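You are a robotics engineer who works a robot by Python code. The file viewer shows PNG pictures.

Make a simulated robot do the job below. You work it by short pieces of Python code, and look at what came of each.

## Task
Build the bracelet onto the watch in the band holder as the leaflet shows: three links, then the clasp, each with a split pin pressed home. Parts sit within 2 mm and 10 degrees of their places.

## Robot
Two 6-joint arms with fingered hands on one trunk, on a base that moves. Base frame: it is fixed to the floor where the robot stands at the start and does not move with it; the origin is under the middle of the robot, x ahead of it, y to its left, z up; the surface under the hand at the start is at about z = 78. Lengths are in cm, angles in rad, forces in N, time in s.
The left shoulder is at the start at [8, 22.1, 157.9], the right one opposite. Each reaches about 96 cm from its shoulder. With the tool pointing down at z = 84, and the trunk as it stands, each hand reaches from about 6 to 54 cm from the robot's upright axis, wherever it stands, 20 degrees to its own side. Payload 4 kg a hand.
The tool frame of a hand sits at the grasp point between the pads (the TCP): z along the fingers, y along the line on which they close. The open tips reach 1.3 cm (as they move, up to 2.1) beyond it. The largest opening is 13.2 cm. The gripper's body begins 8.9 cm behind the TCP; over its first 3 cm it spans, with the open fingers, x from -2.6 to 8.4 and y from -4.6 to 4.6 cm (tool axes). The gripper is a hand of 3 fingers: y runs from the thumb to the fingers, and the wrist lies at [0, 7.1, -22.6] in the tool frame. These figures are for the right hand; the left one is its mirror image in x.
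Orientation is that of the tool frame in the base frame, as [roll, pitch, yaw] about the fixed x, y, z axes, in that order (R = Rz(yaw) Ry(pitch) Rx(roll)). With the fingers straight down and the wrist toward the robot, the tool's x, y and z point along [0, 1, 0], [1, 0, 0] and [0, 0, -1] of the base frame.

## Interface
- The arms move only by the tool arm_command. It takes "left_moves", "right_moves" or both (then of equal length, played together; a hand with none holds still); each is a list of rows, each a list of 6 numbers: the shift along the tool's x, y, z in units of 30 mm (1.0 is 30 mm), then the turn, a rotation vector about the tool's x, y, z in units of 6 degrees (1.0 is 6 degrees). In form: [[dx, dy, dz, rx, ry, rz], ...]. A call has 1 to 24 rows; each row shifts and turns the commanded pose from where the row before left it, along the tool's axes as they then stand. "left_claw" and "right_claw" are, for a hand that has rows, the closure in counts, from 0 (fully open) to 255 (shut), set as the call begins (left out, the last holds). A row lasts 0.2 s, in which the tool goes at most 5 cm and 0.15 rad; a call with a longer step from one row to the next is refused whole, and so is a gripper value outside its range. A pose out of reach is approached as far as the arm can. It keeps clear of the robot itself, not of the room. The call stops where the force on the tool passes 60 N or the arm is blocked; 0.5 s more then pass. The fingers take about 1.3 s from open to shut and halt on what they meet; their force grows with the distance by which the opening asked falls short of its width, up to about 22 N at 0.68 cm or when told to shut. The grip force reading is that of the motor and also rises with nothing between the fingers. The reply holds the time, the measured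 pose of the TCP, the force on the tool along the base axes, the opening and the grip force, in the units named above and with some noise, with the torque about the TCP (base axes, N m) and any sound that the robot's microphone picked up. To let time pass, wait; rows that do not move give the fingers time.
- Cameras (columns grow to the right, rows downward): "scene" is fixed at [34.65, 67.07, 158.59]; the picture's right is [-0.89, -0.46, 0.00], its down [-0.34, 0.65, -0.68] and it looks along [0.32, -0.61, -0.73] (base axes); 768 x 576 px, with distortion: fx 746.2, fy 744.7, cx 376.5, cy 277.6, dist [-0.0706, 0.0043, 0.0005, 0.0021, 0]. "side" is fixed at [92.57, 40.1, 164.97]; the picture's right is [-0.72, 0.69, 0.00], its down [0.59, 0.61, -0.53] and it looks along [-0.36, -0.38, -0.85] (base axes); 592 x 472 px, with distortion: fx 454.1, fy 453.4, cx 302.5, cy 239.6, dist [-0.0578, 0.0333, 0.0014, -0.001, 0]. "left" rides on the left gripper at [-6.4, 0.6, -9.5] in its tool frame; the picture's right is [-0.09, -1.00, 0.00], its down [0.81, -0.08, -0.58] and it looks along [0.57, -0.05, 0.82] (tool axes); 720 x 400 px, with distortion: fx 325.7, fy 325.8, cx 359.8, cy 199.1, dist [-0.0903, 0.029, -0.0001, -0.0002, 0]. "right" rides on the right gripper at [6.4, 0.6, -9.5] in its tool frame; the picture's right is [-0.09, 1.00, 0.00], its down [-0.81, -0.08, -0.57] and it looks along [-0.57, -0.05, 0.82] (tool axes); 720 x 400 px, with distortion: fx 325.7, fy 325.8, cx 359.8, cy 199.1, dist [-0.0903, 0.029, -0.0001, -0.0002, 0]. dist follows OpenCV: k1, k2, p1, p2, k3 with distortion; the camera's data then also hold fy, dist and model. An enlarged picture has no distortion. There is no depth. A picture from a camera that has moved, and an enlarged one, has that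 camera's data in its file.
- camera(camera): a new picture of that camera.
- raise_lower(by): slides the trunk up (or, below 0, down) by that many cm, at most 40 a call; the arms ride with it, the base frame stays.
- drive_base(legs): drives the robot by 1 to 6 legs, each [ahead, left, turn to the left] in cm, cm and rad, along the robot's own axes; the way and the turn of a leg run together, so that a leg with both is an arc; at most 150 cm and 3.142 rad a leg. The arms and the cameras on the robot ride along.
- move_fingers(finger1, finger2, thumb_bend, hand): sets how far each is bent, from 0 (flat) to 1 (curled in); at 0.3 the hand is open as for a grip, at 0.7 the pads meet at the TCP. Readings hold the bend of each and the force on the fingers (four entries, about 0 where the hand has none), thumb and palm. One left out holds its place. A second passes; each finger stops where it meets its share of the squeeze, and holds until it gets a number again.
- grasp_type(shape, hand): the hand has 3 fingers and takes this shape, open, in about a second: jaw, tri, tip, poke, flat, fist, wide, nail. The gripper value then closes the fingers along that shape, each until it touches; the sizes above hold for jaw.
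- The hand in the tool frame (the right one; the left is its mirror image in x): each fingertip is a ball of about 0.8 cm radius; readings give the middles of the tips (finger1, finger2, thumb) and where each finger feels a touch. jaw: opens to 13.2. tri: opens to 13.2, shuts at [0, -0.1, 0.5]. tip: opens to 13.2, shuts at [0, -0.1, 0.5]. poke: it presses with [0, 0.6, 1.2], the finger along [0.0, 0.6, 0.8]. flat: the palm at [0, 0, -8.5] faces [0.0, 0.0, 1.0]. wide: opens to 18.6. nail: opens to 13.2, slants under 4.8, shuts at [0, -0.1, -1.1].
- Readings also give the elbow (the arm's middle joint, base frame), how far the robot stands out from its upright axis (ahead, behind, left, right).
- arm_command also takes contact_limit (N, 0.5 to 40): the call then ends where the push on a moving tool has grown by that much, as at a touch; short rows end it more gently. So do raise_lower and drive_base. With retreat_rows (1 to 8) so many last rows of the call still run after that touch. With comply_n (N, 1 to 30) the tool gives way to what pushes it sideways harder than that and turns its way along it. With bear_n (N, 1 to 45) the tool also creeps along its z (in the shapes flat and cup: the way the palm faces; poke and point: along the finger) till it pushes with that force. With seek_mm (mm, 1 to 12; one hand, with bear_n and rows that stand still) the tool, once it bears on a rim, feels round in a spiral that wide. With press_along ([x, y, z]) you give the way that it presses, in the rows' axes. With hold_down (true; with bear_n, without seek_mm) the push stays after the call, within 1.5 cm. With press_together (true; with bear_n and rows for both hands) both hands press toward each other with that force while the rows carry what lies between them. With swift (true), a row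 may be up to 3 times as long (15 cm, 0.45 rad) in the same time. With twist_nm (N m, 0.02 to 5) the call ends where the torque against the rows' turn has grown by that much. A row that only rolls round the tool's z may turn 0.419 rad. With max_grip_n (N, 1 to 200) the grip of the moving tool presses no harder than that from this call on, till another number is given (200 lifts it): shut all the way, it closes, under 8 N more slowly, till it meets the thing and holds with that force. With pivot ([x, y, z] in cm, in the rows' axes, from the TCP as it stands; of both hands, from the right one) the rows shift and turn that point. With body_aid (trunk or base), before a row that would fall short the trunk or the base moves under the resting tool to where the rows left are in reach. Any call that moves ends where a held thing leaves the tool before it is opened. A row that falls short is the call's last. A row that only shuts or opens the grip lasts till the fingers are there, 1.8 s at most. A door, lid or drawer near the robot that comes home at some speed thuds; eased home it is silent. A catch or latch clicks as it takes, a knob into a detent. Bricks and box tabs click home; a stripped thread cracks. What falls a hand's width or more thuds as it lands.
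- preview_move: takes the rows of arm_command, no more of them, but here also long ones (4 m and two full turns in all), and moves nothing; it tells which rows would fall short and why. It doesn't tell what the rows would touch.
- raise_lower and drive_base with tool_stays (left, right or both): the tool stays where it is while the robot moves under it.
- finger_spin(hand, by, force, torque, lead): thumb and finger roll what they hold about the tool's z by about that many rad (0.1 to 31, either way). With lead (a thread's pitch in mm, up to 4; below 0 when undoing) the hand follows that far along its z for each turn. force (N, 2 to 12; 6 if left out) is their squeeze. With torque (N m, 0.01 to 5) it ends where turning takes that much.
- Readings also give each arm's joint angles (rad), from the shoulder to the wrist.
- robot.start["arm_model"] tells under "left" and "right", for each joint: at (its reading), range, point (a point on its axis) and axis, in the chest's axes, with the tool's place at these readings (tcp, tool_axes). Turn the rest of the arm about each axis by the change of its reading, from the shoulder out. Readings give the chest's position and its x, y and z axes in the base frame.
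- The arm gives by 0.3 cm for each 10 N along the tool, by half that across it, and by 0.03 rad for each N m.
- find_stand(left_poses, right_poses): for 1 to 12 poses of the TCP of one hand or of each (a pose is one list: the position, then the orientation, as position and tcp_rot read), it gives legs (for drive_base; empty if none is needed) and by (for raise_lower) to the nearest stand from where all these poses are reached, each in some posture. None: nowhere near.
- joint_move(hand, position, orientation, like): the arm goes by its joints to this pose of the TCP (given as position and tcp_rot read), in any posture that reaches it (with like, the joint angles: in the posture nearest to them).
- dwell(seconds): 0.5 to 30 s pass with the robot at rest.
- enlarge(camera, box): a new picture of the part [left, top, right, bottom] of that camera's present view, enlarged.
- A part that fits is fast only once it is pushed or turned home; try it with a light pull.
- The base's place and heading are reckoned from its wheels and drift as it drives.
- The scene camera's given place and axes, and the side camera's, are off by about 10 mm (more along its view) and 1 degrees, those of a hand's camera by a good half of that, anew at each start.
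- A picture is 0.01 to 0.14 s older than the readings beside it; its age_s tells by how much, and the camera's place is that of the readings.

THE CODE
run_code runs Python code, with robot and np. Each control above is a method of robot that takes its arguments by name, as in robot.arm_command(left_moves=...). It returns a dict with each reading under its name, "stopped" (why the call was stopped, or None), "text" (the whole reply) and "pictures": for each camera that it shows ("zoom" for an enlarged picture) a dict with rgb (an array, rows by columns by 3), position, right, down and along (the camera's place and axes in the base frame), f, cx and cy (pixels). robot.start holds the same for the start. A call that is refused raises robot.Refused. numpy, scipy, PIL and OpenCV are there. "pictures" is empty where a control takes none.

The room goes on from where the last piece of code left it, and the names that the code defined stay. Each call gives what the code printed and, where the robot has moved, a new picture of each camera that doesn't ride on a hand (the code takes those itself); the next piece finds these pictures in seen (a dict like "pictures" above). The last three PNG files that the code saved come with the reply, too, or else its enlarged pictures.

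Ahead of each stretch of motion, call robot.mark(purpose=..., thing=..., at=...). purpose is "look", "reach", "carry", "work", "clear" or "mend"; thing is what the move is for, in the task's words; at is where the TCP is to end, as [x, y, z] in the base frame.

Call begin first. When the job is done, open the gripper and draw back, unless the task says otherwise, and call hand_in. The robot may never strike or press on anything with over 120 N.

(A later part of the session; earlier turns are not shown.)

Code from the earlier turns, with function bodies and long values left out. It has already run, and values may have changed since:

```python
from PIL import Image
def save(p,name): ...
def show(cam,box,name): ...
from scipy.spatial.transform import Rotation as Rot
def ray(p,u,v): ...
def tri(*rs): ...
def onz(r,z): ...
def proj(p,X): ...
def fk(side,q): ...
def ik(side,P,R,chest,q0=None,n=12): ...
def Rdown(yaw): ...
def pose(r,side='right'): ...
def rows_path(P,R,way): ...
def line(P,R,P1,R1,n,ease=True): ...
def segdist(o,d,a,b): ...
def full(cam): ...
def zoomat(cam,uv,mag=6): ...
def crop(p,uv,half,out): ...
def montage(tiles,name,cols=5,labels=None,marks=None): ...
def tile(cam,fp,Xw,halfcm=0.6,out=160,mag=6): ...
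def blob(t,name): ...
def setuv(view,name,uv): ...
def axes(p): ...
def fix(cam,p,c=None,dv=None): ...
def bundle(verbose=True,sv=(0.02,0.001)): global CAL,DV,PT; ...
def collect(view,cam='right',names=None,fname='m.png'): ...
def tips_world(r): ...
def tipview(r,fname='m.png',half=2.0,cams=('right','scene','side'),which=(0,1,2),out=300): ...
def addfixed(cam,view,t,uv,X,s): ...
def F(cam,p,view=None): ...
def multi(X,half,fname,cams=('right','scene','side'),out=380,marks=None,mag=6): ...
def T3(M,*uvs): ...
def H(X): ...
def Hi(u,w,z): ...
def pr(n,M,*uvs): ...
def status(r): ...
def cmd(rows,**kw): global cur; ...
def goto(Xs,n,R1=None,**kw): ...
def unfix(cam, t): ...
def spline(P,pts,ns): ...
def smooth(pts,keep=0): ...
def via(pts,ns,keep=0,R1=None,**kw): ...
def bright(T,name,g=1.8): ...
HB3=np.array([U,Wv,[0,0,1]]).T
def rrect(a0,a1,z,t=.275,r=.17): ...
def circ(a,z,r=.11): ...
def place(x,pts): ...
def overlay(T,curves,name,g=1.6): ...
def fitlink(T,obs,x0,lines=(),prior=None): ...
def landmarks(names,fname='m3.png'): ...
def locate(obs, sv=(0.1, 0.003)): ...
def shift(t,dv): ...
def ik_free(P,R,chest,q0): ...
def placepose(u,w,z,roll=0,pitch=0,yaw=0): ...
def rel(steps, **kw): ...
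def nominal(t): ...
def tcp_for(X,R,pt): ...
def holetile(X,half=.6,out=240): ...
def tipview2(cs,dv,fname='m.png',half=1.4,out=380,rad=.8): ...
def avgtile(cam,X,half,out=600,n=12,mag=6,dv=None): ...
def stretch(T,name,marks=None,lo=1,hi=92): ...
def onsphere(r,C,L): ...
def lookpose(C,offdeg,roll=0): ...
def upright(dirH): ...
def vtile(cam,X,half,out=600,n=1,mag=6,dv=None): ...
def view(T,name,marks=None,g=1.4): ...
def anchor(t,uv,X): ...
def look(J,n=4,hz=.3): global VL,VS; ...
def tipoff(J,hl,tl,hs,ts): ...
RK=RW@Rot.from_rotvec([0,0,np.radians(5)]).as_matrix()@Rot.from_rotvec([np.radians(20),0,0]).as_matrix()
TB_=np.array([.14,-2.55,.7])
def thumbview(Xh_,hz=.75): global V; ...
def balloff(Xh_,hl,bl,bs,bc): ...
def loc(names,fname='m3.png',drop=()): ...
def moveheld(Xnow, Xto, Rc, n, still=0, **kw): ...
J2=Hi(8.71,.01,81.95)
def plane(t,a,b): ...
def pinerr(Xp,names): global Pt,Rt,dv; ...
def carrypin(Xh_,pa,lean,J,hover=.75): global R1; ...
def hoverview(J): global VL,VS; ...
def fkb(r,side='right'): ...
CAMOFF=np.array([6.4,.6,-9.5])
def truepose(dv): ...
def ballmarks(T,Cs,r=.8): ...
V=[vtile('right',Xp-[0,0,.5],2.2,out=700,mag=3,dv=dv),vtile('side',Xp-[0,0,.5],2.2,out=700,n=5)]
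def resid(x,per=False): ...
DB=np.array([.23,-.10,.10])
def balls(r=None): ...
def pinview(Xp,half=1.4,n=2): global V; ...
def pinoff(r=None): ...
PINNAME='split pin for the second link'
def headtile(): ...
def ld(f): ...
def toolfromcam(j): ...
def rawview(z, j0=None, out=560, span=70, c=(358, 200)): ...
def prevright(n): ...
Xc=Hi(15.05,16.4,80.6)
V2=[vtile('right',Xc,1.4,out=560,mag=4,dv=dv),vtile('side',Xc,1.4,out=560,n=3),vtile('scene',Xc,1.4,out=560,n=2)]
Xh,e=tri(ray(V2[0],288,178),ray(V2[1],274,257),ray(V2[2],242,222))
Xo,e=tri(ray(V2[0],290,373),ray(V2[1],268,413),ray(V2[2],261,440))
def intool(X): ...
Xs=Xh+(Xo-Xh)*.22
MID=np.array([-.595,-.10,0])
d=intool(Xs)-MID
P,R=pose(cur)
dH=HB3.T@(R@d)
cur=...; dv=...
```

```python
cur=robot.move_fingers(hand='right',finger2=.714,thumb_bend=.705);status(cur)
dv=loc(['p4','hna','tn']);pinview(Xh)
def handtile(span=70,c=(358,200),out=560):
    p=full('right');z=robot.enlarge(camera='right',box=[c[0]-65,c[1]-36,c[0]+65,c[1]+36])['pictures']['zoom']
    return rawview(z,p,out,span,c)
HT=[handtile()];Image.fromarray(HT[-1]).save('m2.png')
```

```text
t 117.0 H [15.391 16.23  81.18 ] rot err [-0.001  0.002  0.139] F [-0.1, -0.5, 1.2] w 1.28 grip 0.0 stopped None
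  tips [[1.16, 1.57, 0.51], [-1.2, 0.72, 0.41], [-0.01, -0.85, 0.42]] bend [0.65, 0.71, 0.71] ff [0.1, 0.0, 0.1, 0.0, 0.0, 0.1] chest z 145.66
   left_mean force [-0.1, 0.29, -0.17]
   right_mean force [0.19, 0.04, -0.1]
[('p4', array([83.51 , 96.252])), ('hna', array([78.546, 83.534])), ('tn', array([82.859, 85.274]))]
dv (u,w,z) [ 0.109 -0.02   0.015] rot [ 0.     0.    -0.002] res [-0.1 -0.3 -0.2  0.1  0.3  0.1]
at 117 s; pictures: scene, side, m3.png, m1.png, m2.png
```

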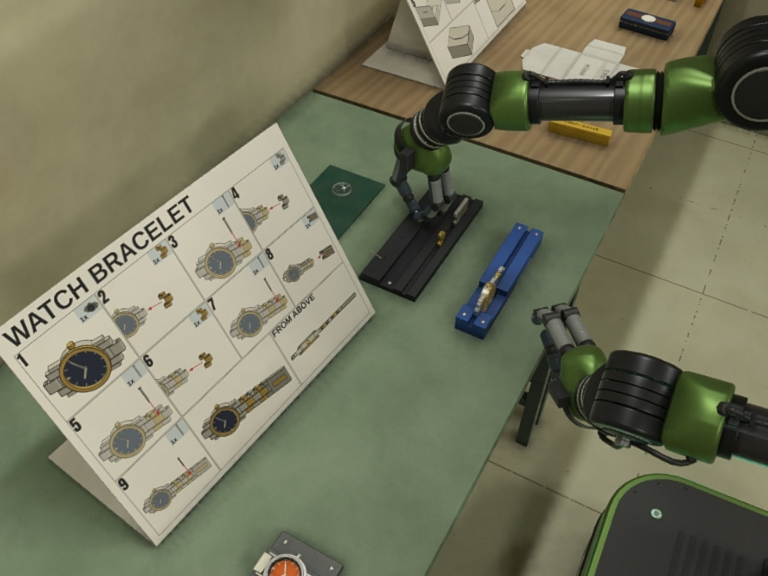

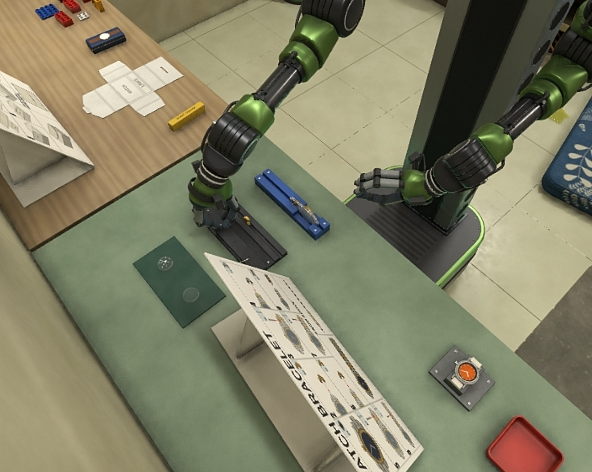

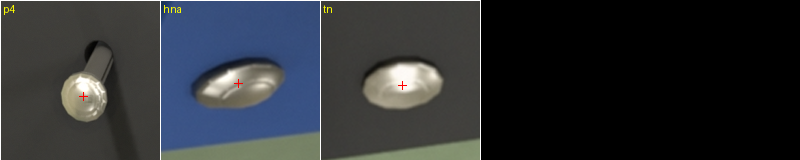

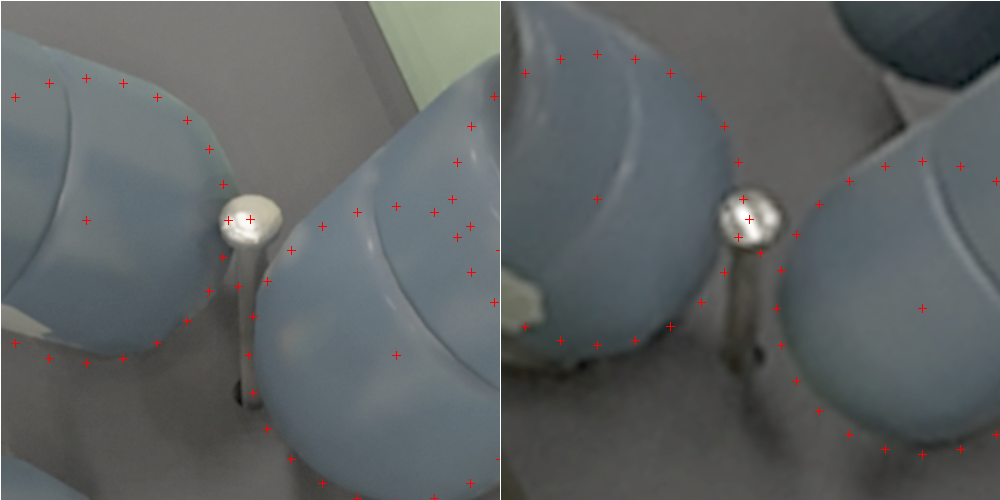

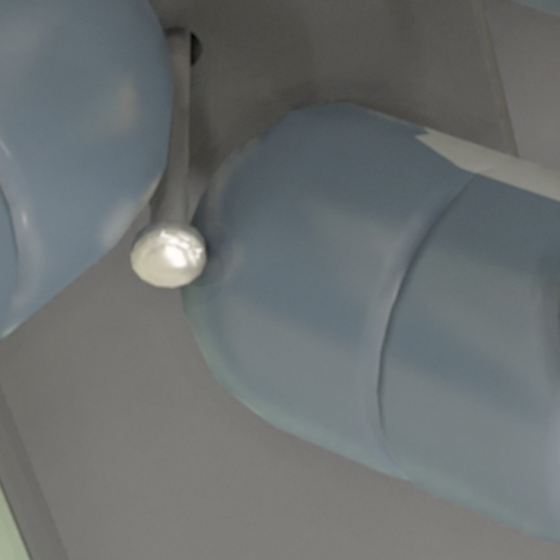

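```python
cur=robot.move_fingers(hand='right',finger2=.725);status(cur)
dv=loc(['p4','hna','tn']);pinview(Xh)
HT.append(handtile());Image.fromarray(np.hstack(HT[-2:])).save('m2.png')
```

```text
t 117.9 H [15.391 16.23  81.18 ] rot err [-0.001  0.002  0.139] F [0.5, -0.2, -0.1] w 1.28 grip 0.5 stopped None
  tips [[1.16, 1.57, 0.51], [-1.2, 0.57, 0.36], [-0.01, -0.85, 0.42]] bend [0.65, 0.72, 0.71] ff [0.1, 0.2, 0.1, 0.1, 0.2, 0.0] chest z 145.66
   left_mean force [-0.18, -0.29, -0.2]
   right_mean force [-0.2, 0.27, -0.02]
[('p4', array([83.364, 96.306])), ('hna', array([78.577, 83.733])), ('tn', array([82.787, 85.41 ]))]
dv (u,w,z) [ 0.109 -0.022  0.014] rot [ 0.     0.    -0.002] res [-0.1 -0.3 -0.2  0.1  0.3  0.1]
at 118 s; pictures: scene, side, m3.png, m1.png, m2.png
```

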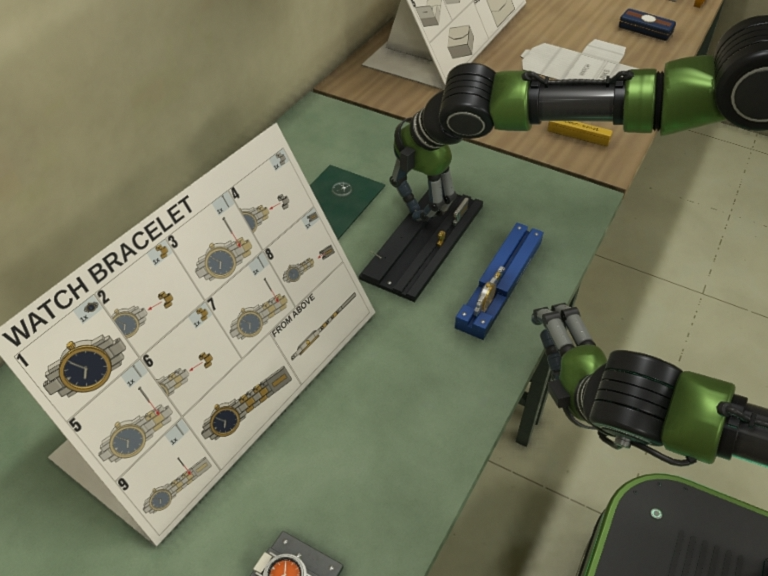

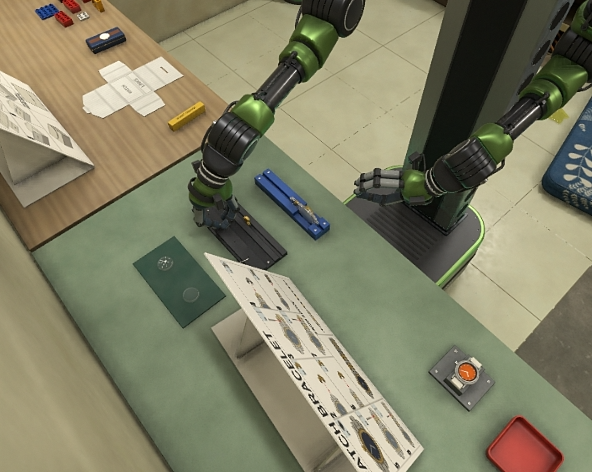

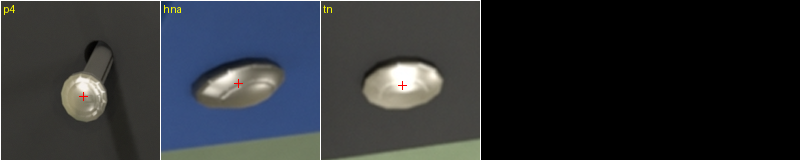

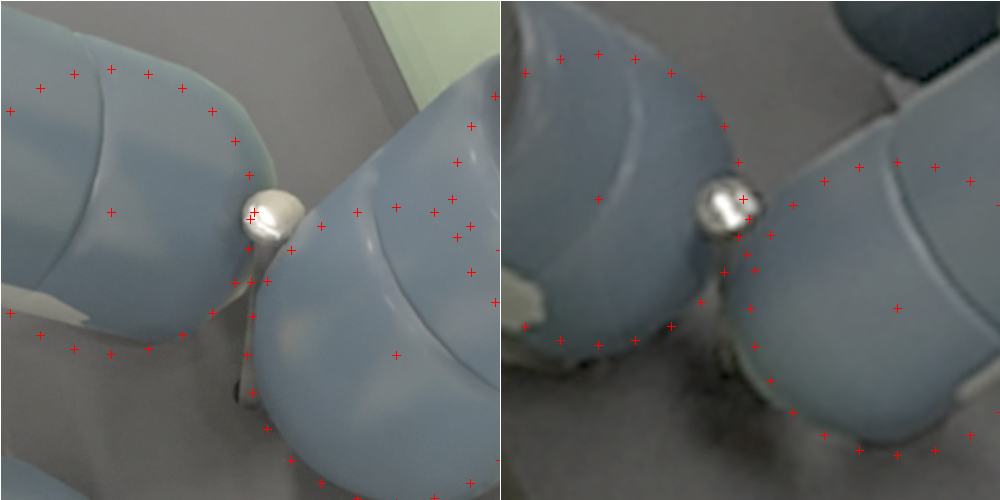

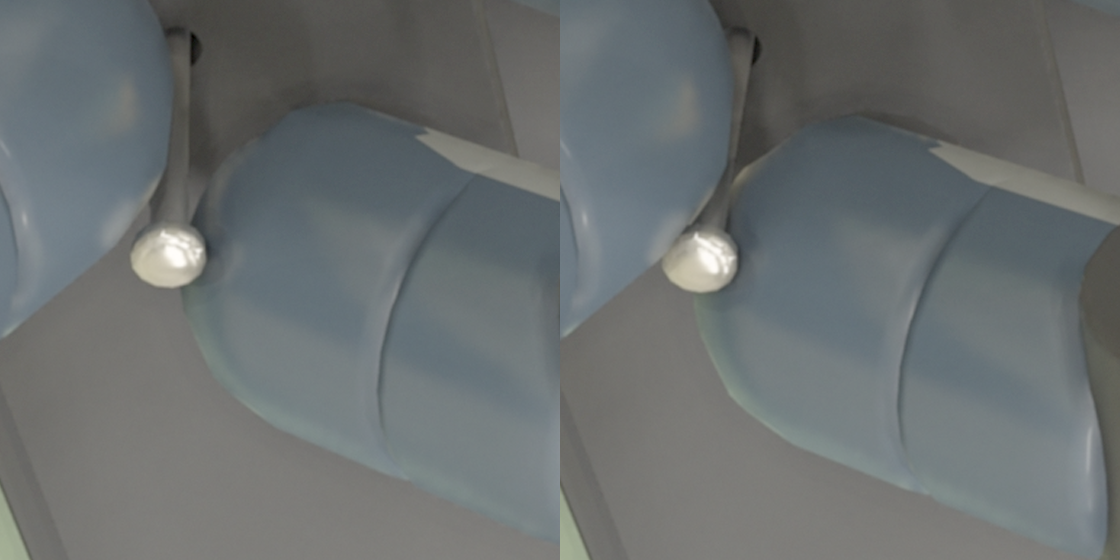

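```python
Xh,e=tri(ray(V[0],273,215),ray(V[1],228,206));print('head',H(Xh),np.round(e,3),'in tool',intool(Xh),'shaft',intool(Xh+(Xo-Xh)*.28))
robot.mark(purpose='carry',thing=PINNAME,at=[float(v) for v in J2+[0,0,1.9]])
rel([(0,0,.08),(0,0,.12),(0,0,.12)])
dv=loc(['p4','hna','tn']);pinview(Xh+[0,0,.32])
HT.append(handtile());Image.fromarray(np.hstack(HT[-2:])).save('m2.png')
```

```text
head [14.909 16.618 81.226] [0.003 0.003] in tool [-0.643 -0.265 -0.185] shaft [-0.616 -0.23   0.287]
t 118.9 H [15.419 16.271 81.49 ] rot err [-0.001  0.002  0.141] F [0.6, -0.3, 0.3] w 1.28 grip 0.3 stopped None
  tips [[1.16, 1.57, 0.51], [-1.2, 0.57, 0.36], [-0.01, -0.85, 0.42]] bend [0.65, 0.72, 0.71] ff [0.0, 0.2, 0.0, 0.0, 0.1, 0.0] chest z 145.66
[('p4', array([80.455, 94.291])), ('hna', array([69.563, 79.949])), ('tn', array([76.658, 79.597]))]
dv (u,w,z) [ 0.103 -0.049  0.046] rot [ 0.001  0.001 -0.001] res [-0.1 -0.3 -0.3 -0.   0.4  0.3]
at 119 s; pictures: scene, side, m3.png, m1.png, m2.png
```

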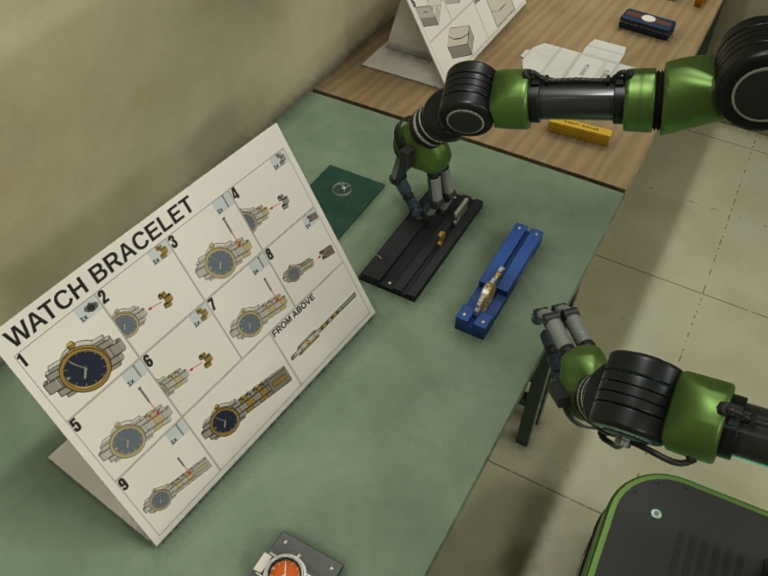

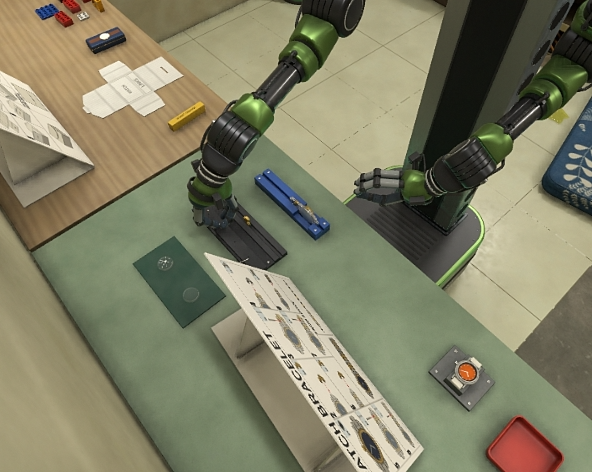

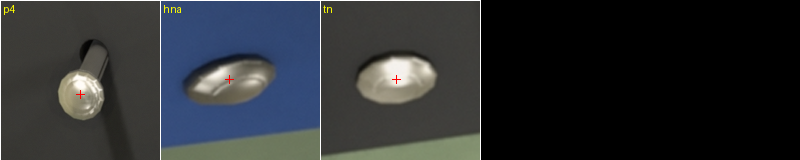

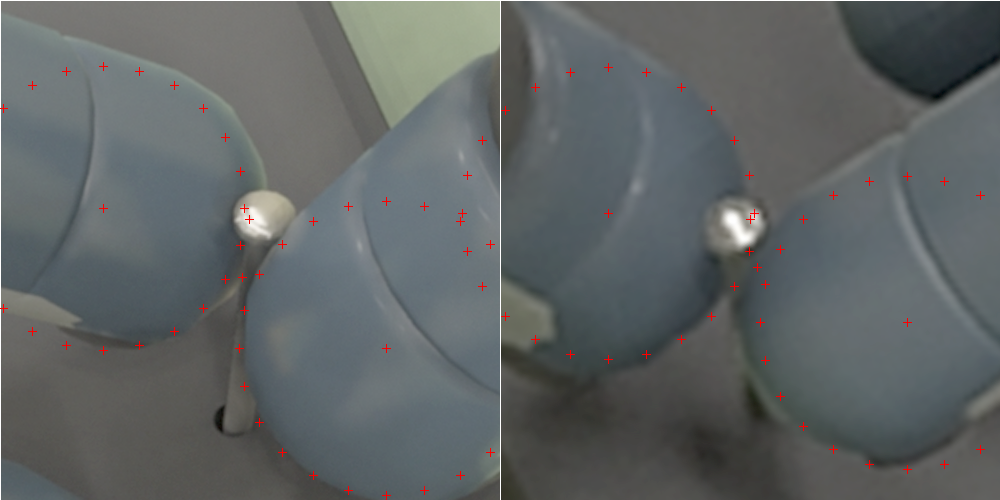

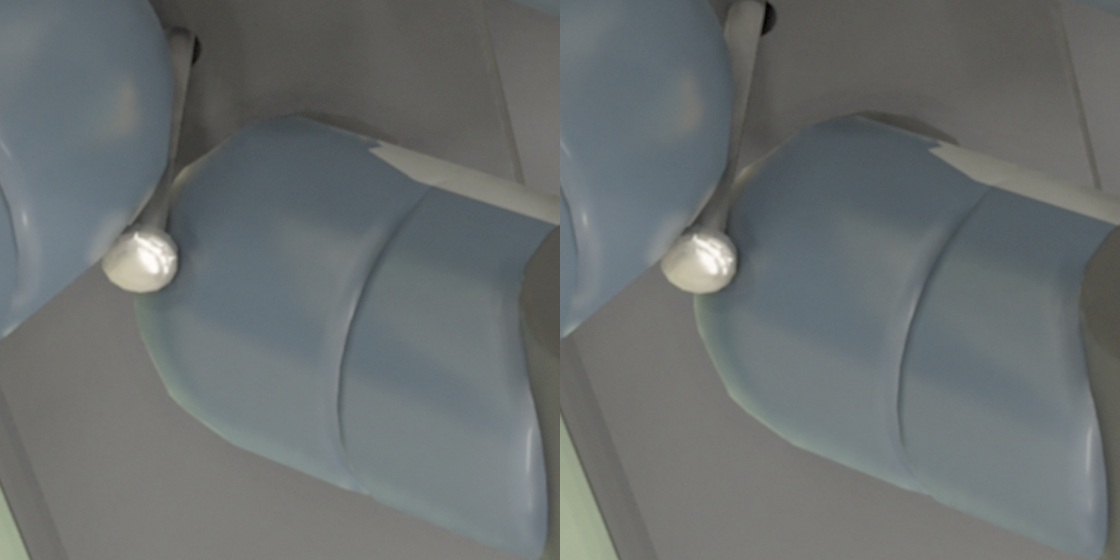

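```python
def viaT(P,R,pts,ns,keep=0,R1=None,hold=0,**kw):
    R1=R if R1 is None else R1
    ps=smooth(spline(P,pts,ns),keep);n=len(ps);w=Rot.from_matrix(R1@R.T).as_rotvec()
    way=[(p,Rot.from_rotvec(w*min(1,max(0,(i+1-keep))/(n-keep-hold))).as_matrix()@R) for i,p in enumerate(ps)]
    if kw.pop('dry',False):
        for p,_ in way: print(H(p))
        return
    return cmd(rows_path(P,R,way),**kw)
Xh,e=tri(ray(V[0],264,217),ray(V[1],235,224));print('head',H(Xh),np.round(e,3),intool(Xh))
Pt,Rt=truepose(dv);pdir=np.array([.056,-.10,-1.68]);pdir/=np.linalg.norm(pdir)
Rc=upright(pdir);R1=Rc@Rt
P1=J2+[0,0,2.44+.55]+Rc@(Pt-Xh);hh=H(P1);h=H(Pt);print(h,hh)
A_=Pt+[0,0,.75];B_=Pt+[0,0,1.7]
pts=[A_,B_,Hi(h[0]-.7,h[1]-1.8,84.6),Hi(hh[0]+.3,hh[1]+1.3,85.5),P1]
viaT(Pt,Rt,pts,[2,1,2,8,3],keep=3,R1=R1,hold=1,dry=True)
viaT(Pt,Rt,pts,[2,1,2,8,3],keep=3,R1=R1,hold=1)
HT.append(handtile());Image.fromarray(np.hstack(HT[-2:])).save('m2.png')
hoverview(J2)
```

```text
head [14.915 16.701 81.538] [0.004 0.004] [-0.633 -0.272 -0.129]
[15.262 16.275 81.509] [ 9.055 -0.413 84.874]
[15.262 16.275 81.884]
[15.262 16.275 82.259]
[15.262 16.275 83.209]
[14.912 15.375 83.905]
[14.487 14.276 84.454]
[13.911 12.777 84.712]
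[13.26  11.078 84.825]
[12.609  9.38  84.938]
[11.958  7.681 85.05 ]
[11.308  5.983 85.162]
[10.657  4.284 85.275]
[10.006  2.586 85.388]
[ 9.493  1.203 85.42 ]
[ 9.255  0.454 85.291]
[ 9.155  0.02  85.083]
[ 9.055 -0.413 84.874]
t 122.5 H [ 9.161 -0.349 84.77 ] rot err [ 0.058 -0.037  0.141] F [-0.7, 0.1, 0.5] w 1.27 grip 0.3 stopped None
  tips [[1.16, 1.57, 0.51], [-1.2, 0.57, 0.36], [-0.01, -0.85, 0.42]] bend [0.65, 0.72, 0.71] ff [0.1, 0.2, 0.1, 0.0, 0.0, 0.1] chest z 145.53
predicted hole [300.    430.604] [300.    478.704]
at 123 s; pictures: scene, side, m2.png, m1.png
```

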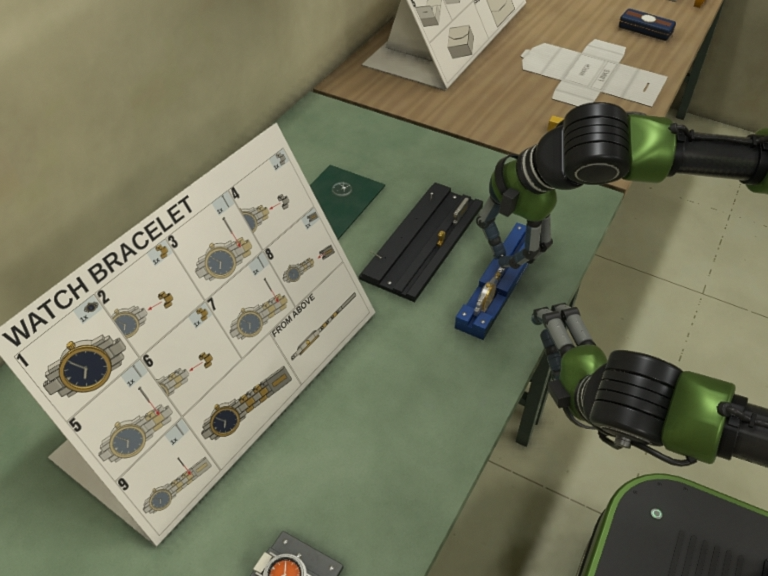

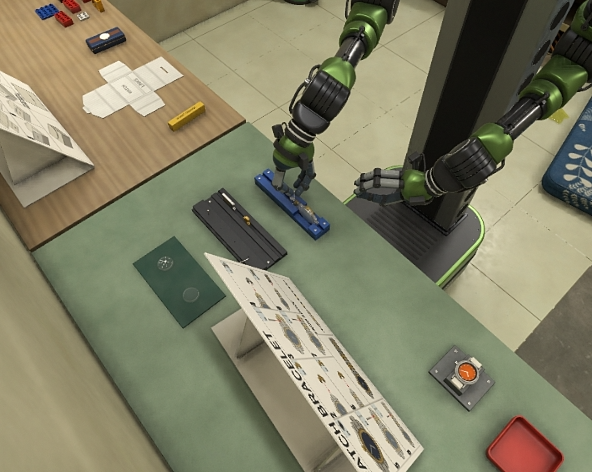

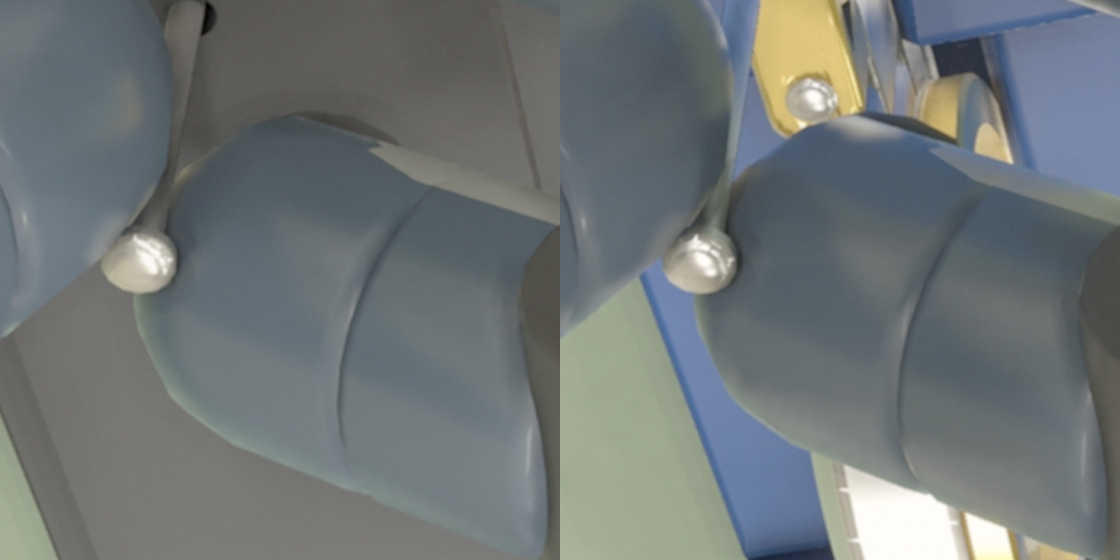

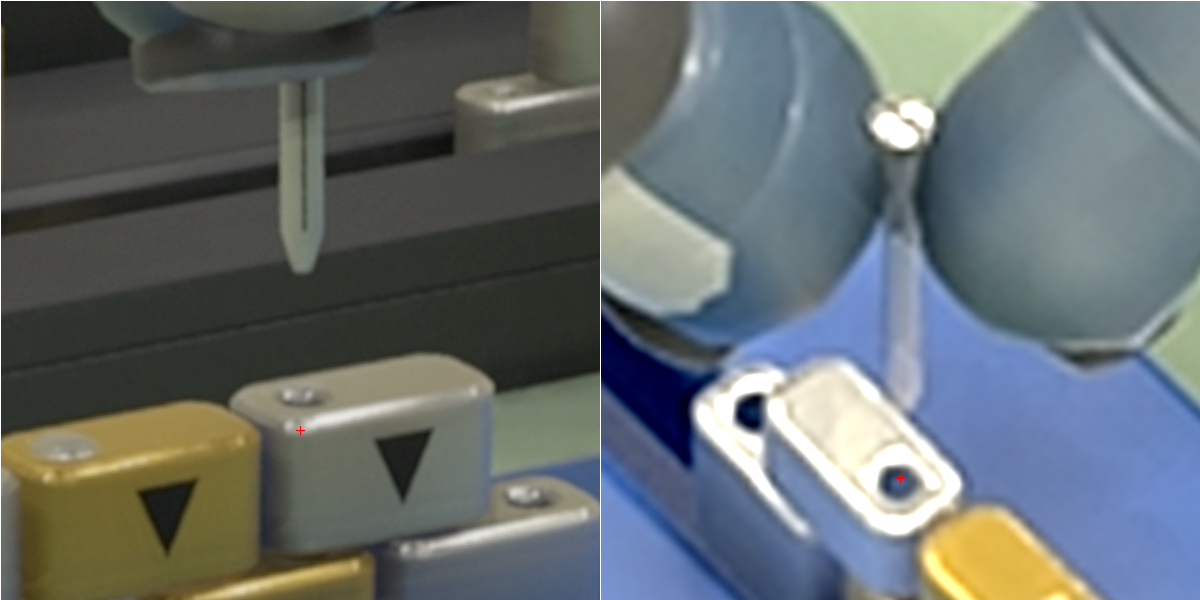

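```python
d=tipoff(J2,(301,395),(303,272),(298,483),(305,408))
rel([(-d[0]*.6,-d[1]*.6,-.2),(-d[0]*.4,-d[1]*.4,-.2),(0,0,-.2),(0,0,-.2)],contact_limit=3.5)
hoverview(J2)
```

```text
tip-hole [-0.007 -0.044  0.586] [0.011 0.011]
t 124.0 H [ 9.182 -0.378 83.94 ] rot err [ 0.055 -0.037  0.139] F [0.6, 1.0, -0.2] w 1.27 grip 0.1 stopped None
  tips [[1.16, 1.57, 0.51], [-1.2, 0.57, 0.36], [-0.01, -0.85, 0.42]] bend [0.65, 0.72, 0.71] ff [0.0, 0.1, 0.0, 0.0, 0.1, 0.0] chest z 145.53
predicted hole [300.    430.599] [300.    478.704]
at 124 s; pictures: scene, side, m1.png
```

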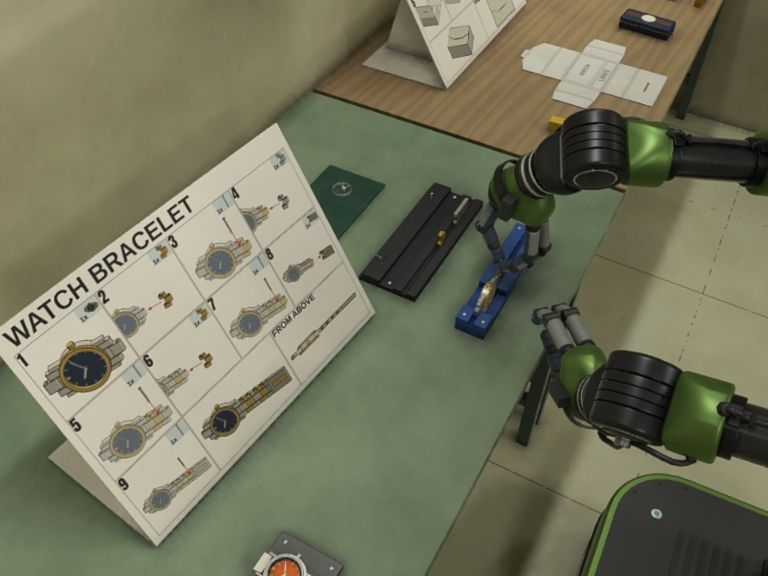

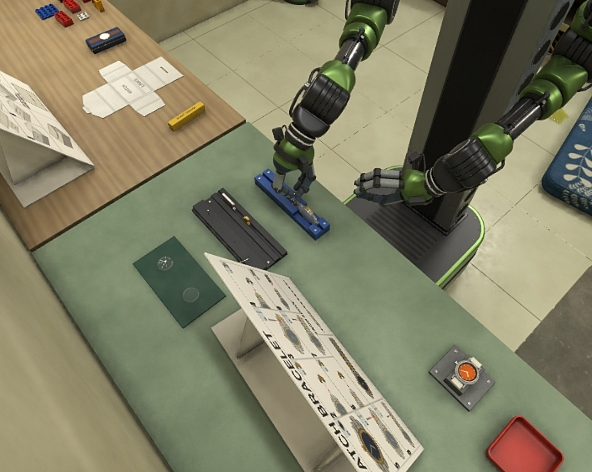

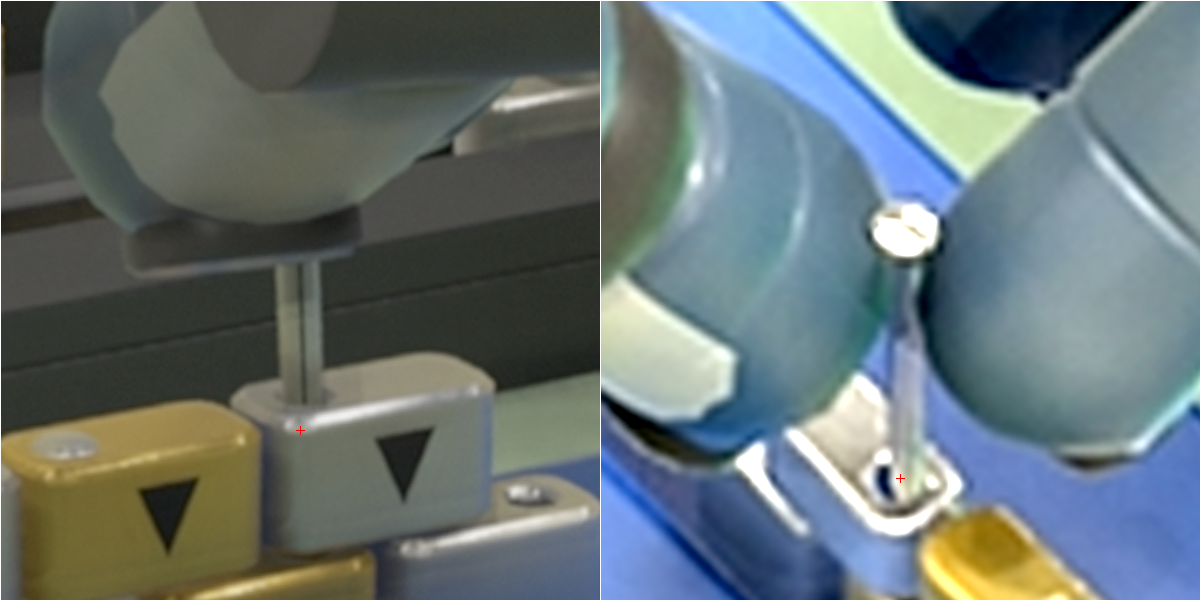

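```python
rel([(0.01,.04,-.2),(0,0,-.2),(0,0,-.2),(0,0,-.1)],contact_limit=3.5)
hoverview(J2)
```

```text
t 125.2 H [ 9.134 -0.41  83.39 ] rot err [ 0.055 -0.037  0.139] F [-0.1, 0.5, -0.3] w 1.27 grip 0.4 stopped None
  tips [[1.16, 1.57, 0.51], [-1.2, 0.57, 0.36], [-0.01, -0.85, 0.42]] bend [0.65, 0.72, 0.71] ff [0.1, 0.1, 0.0, 0.0, 0.0, 0.1] chest z 145.53
predicted hole [300.    430.599] [300.    478.704]
at 125 s; pictures: scene, side, m1.png
```

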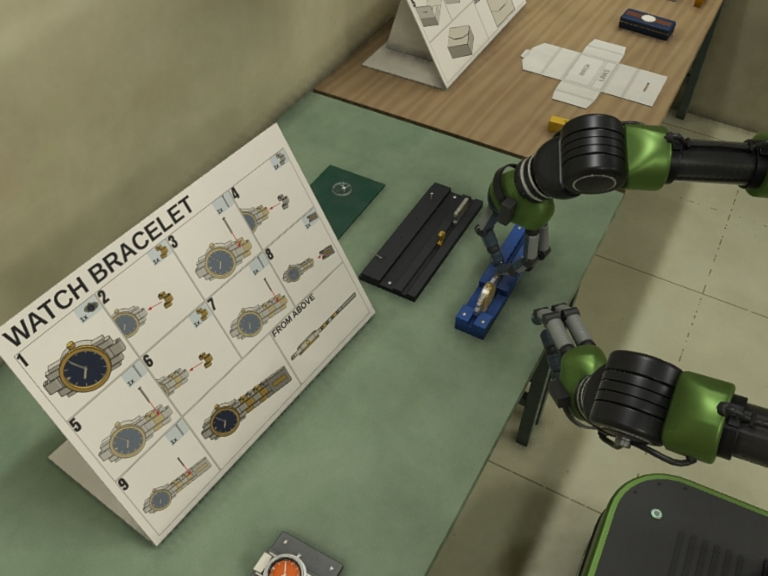

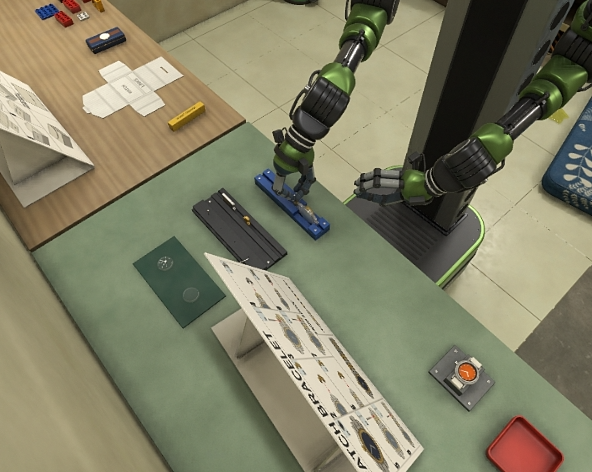

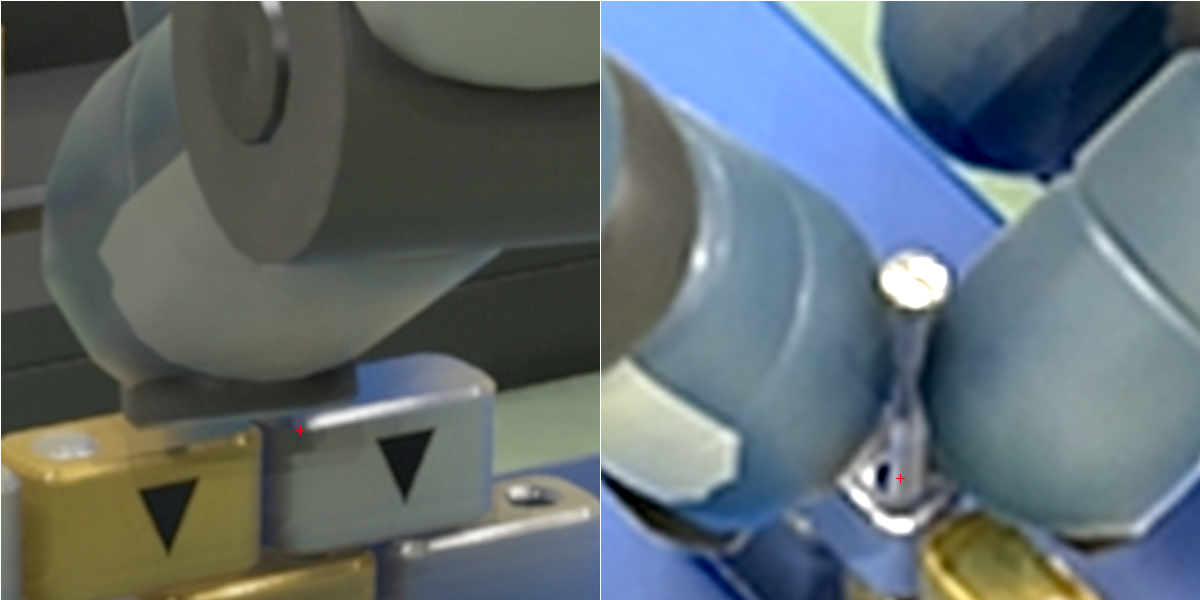

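```python
PC=P1+HB3@np.array([.017,.084,-1.5]);RC=R1.copy()
def campose():
    P,R=pose(cur);return np.array(full('right')['position'])-R@CAMOFF,R
def cmd(rows,**kw):
    global cur,PC,RC
    cur=robot.arm_command(right_moves=rows,**kw)
    if cur['stopped']: PC,RC=pose(cur)
    else:
        for r in rows:
            PC=PC+RC@(np.array(r[:3])*3);RC=RC@Rot.from_rotvec(np.array(r[3:])*np.radians(6)).as_matrix()
    status(cur);print('  commanded',H(PC),'cam-derived',H(campose()[0]));return cur
print(H(PC),H(campose()[0]),Rot.from_matrix(RC.T@pose(cur)[1]).as_rotvec())
Xhd=J2+HB3@np.array([-.02,-.05,1.72])
Pk=tcp_for(Xhd+[0,0,.06+.55+.8],RK,TB_);hk=H(Pk);h=H(PC);print(hk)
robot.mark(purpose='reach',thing='head of the split pin in the second link',at=[float(v) for v in Pk])
viaT(PC,RC,[PC+[0,0,.1],PC+[0,0,1.2],Hi(h[0],h[1]-.6,hk[2]+.25),Pk],[1,2,2,3],keep=2,R1=RK,right_claw=195)
thumbview(Xhd)
```

```text
[ 9.072 -0.329 83.374] [ 8.983 -0.417 83.415] [-0.002 -0.001 -0.003]
[ 8.321 -2.653 84.866]
t 127.5 H [ 8.452 -2.682 84.81 ] rot err [0.342 0.014 0.089] F [-0.4, 0.2, 0.3] w 3.18 grip 0.1 stopped None
  tips [[1.22, 2.27, 0.47], [-1.12, 2.37, 0.43], [0.0, -2.5, 0.39]] bend [0.61, 0.6, 0.6] ff [0.0, 0.0, 0.1, 0.0, 0.0, 0.1] chest z 145.53
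  commanded [ 8.321 -2.653 84.866] cam-derived [ 8.229 -2.677 84.87 ]
ball predicted [ 8.827 -0.068 85.007] [array([290., 182.]), array([260., 202.]), array([280., 194.])]
at 127 s; pictures: scene, side, m1.png
```

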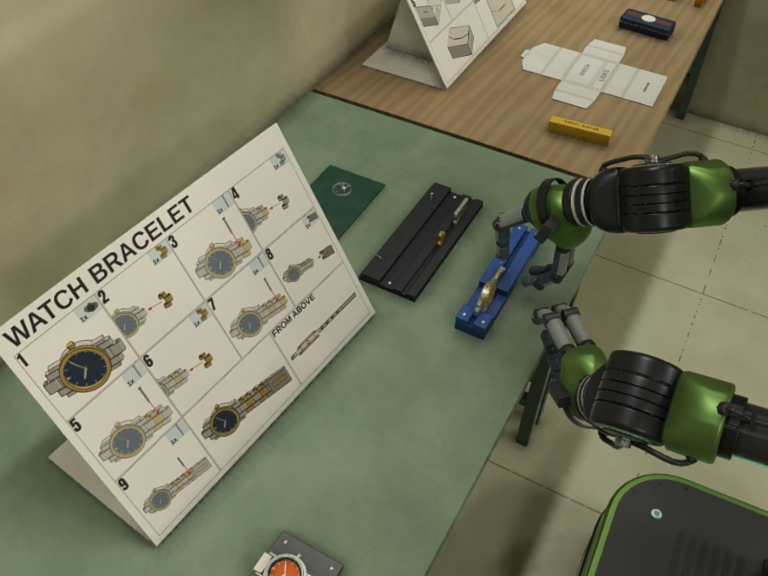

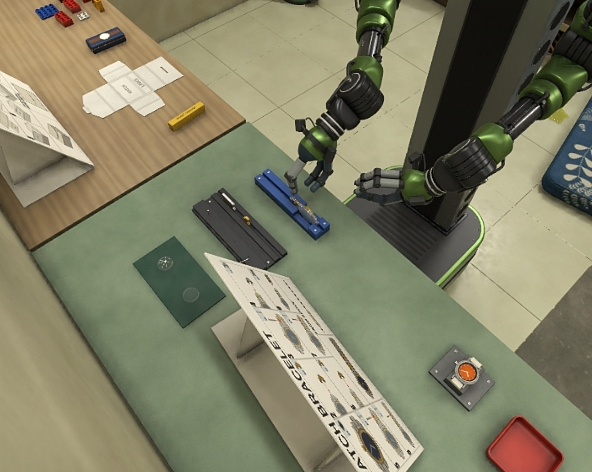

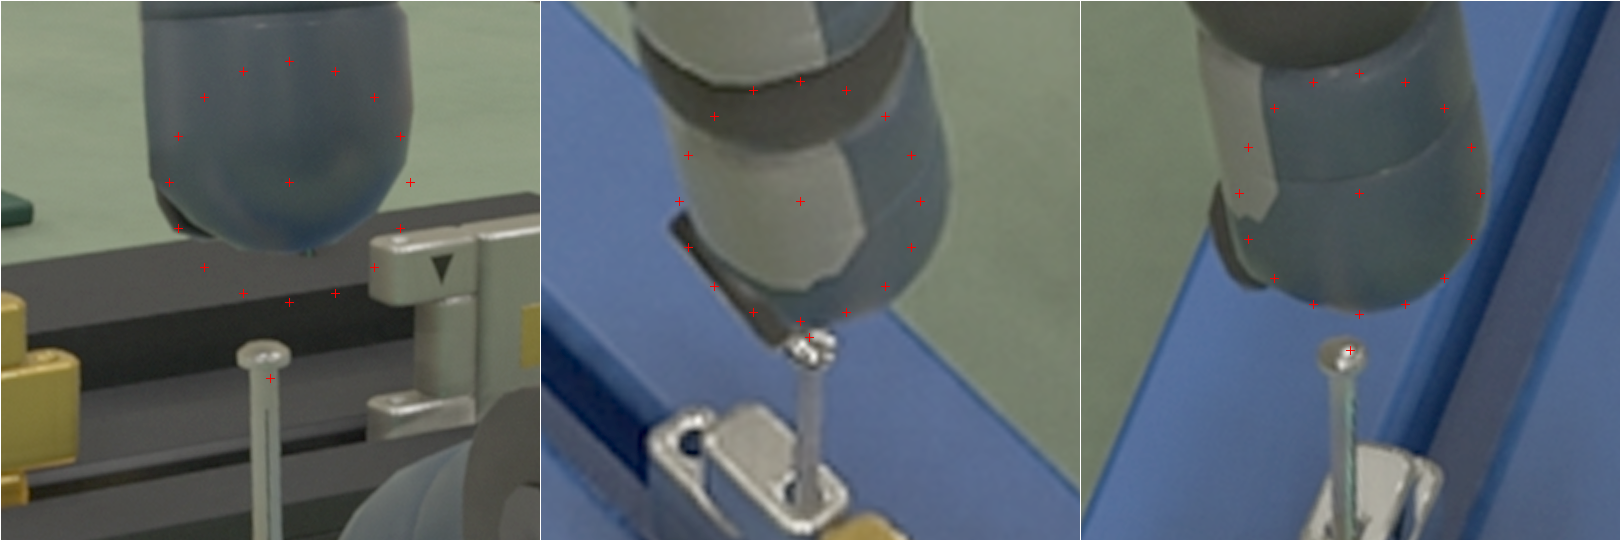

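```python
Xh,e=tri(ray(V[1],271,349),ray(V[2],262,355));print('head',H(Xh),np.round(e,3))
d=balloff(Xh,(264,355),(283,127),(281,200),(281,187))
print('ball from commanded',H(PC+RC@balls()[2]),'from cam',H(campose()[0]+RC@balls()[2]))
```

```text
head [ 8.629  0.003 83.659] [0.009 0.009]
ball-head [ 0.043 -0.115  1.557] [0.04 0.05 0.01]
ball from commanded [ 8.777 -0.073 85.294] from cam [ 8.686 -0.096 85.299]
at 127 s; pictures: none, as the robot has not moved
```

```python
def rel(steps,**kw):
    rows=[[float(v) for v in np.r_[RC.T@(HB3@np.array(s,float))/3,0,0,0]] for s in steps]
    return cmd(rows,**kw)
robot.mark(purpose='work',thing='press the split pin home in the second link',at=[float(v) for v in PC-[0,0,3.0]])
rel([(.01,.07,-.2),(.01,.04,-.25)]+[(0,0,-.25)]*5,contact_limit=9)
thumbview(Xh-[0,0,.8],.3)
```

```text
t 129.3 H [ 8.461 -2.661 83.25 ] rot err [0.344 0.017 0.086] F [-0.4, 0.1, 3.2] w 2.99 grip 0.0 stopped None
  tips [[1.22, 2.27, 0.47], [-1.12, 2.37, 0.43], [-0.02, -2.55, 0.49]] bend [0.61, 0.6, 0.61] ff [0.1, 0.0, 0.0, 0.0, 3.1, 0.1] chest z 145.53
   right_touch [None, None, [-0.03, -2.28, 1.25]]
  commanded [ 8.341 -2.543 83.166] cam-derived [ 8.38  -2.709 83.218]
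ball predicted [ 8.831 -0.047 83.453] [array([299., 225.]), array([257., 221.]), array([286., 220.])]
at 129 s; pictures: scene, side, m1.png
```

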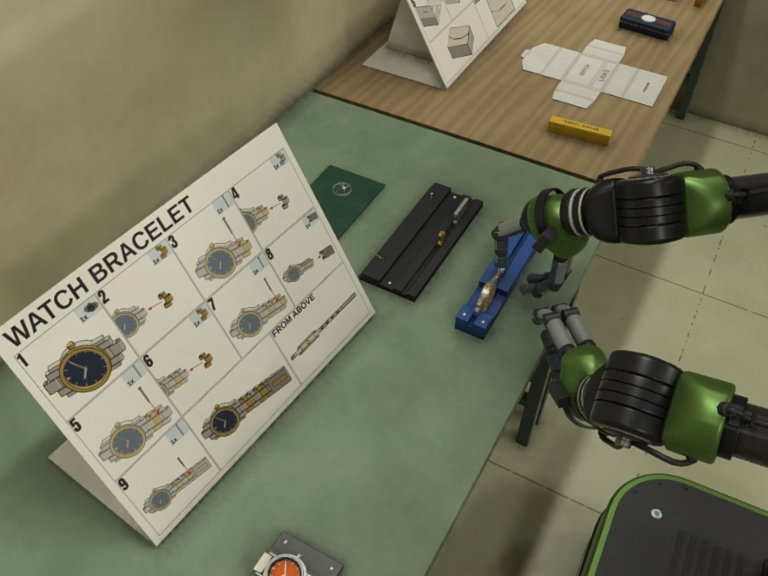

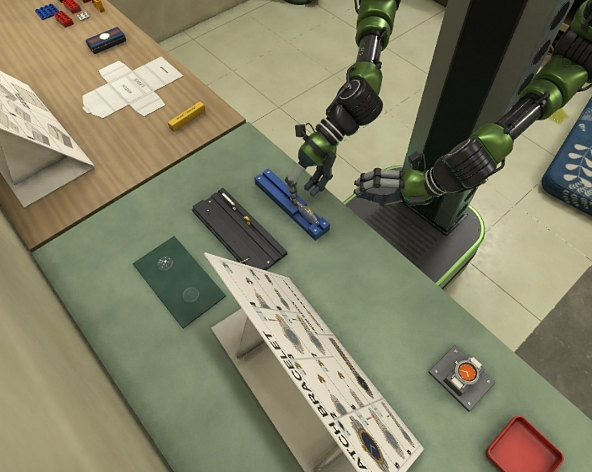

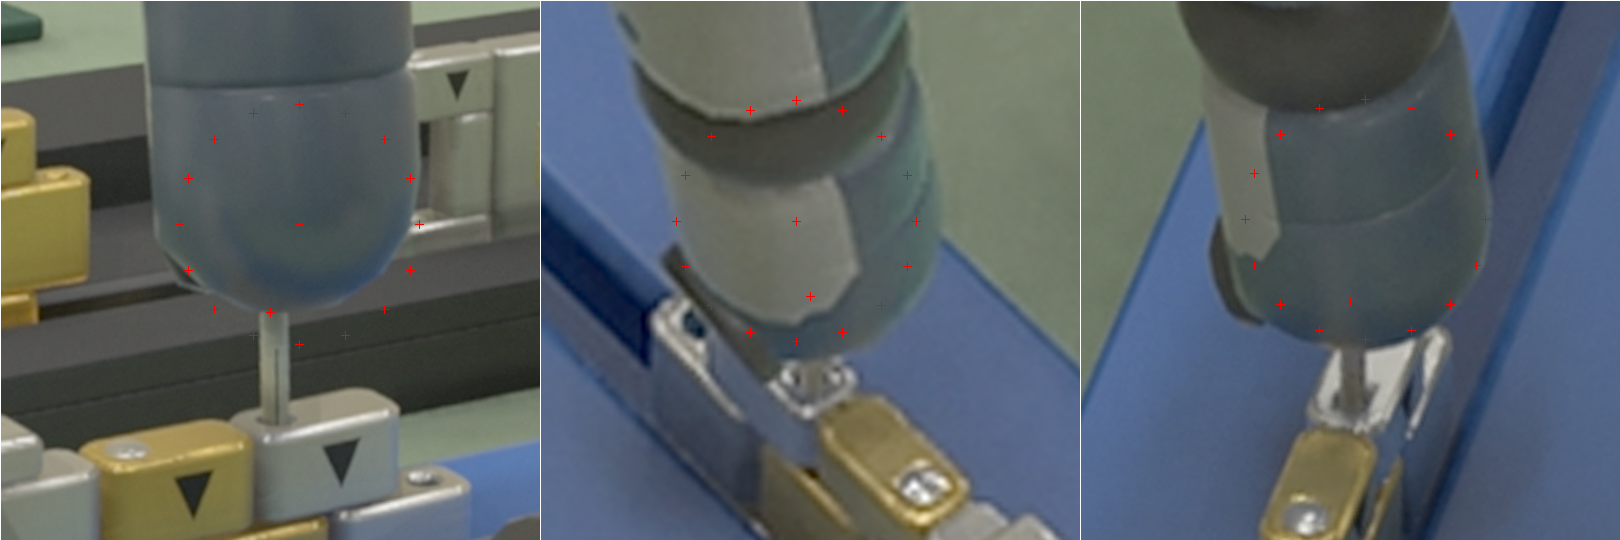

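```python
rel([(-.02,0,-.25),(-.02,0,-.25),(0,0,-.25),(0,0,-.25),(0,0,-.2),(0,0,-.2),(0,0,-.15)],contact_limit=8)
print([l for l in cur['text'].split('\n') if 'heard' in l or 'sound' in l])
thumbview(J2,.5)
```

```text
t 131.8 H [ 8.281 -2.659 81.98 ] rot err [0.354 0.014 0.086] F [-0.3, 0.1, 0.7] w 2.99 grip 0.0 stopped stopped in row 7 (right hand): the force on the tool changed by as much as was asked; the commanded pose now lies on the row's line, as far along as the tool got
  tips [[1.22, 2.27, 0.47], [-1.12, 2.37, 0.43], [-0.03, -2.42, 0.41]] bend [0.61, 0.6, 0.61] ff [0.0, 0.0, 0.1, 0.1, 0.7, 0.1] chest z 145.52
   right_touch [None, None, [-0.01, -2.48, 0.89]]
   heard snap
  commanded [ 8.281 -2.659 81.98 ] cam-derived [ 8.168 -2.654 82.056]
['heard: snap']
ball predicted [ 8.648 -0.047 82.209] [array([267., 308.]), array([282., 293.]), array([276., 304.])]
at 133 s; pictures: scene, side, m1.png
```

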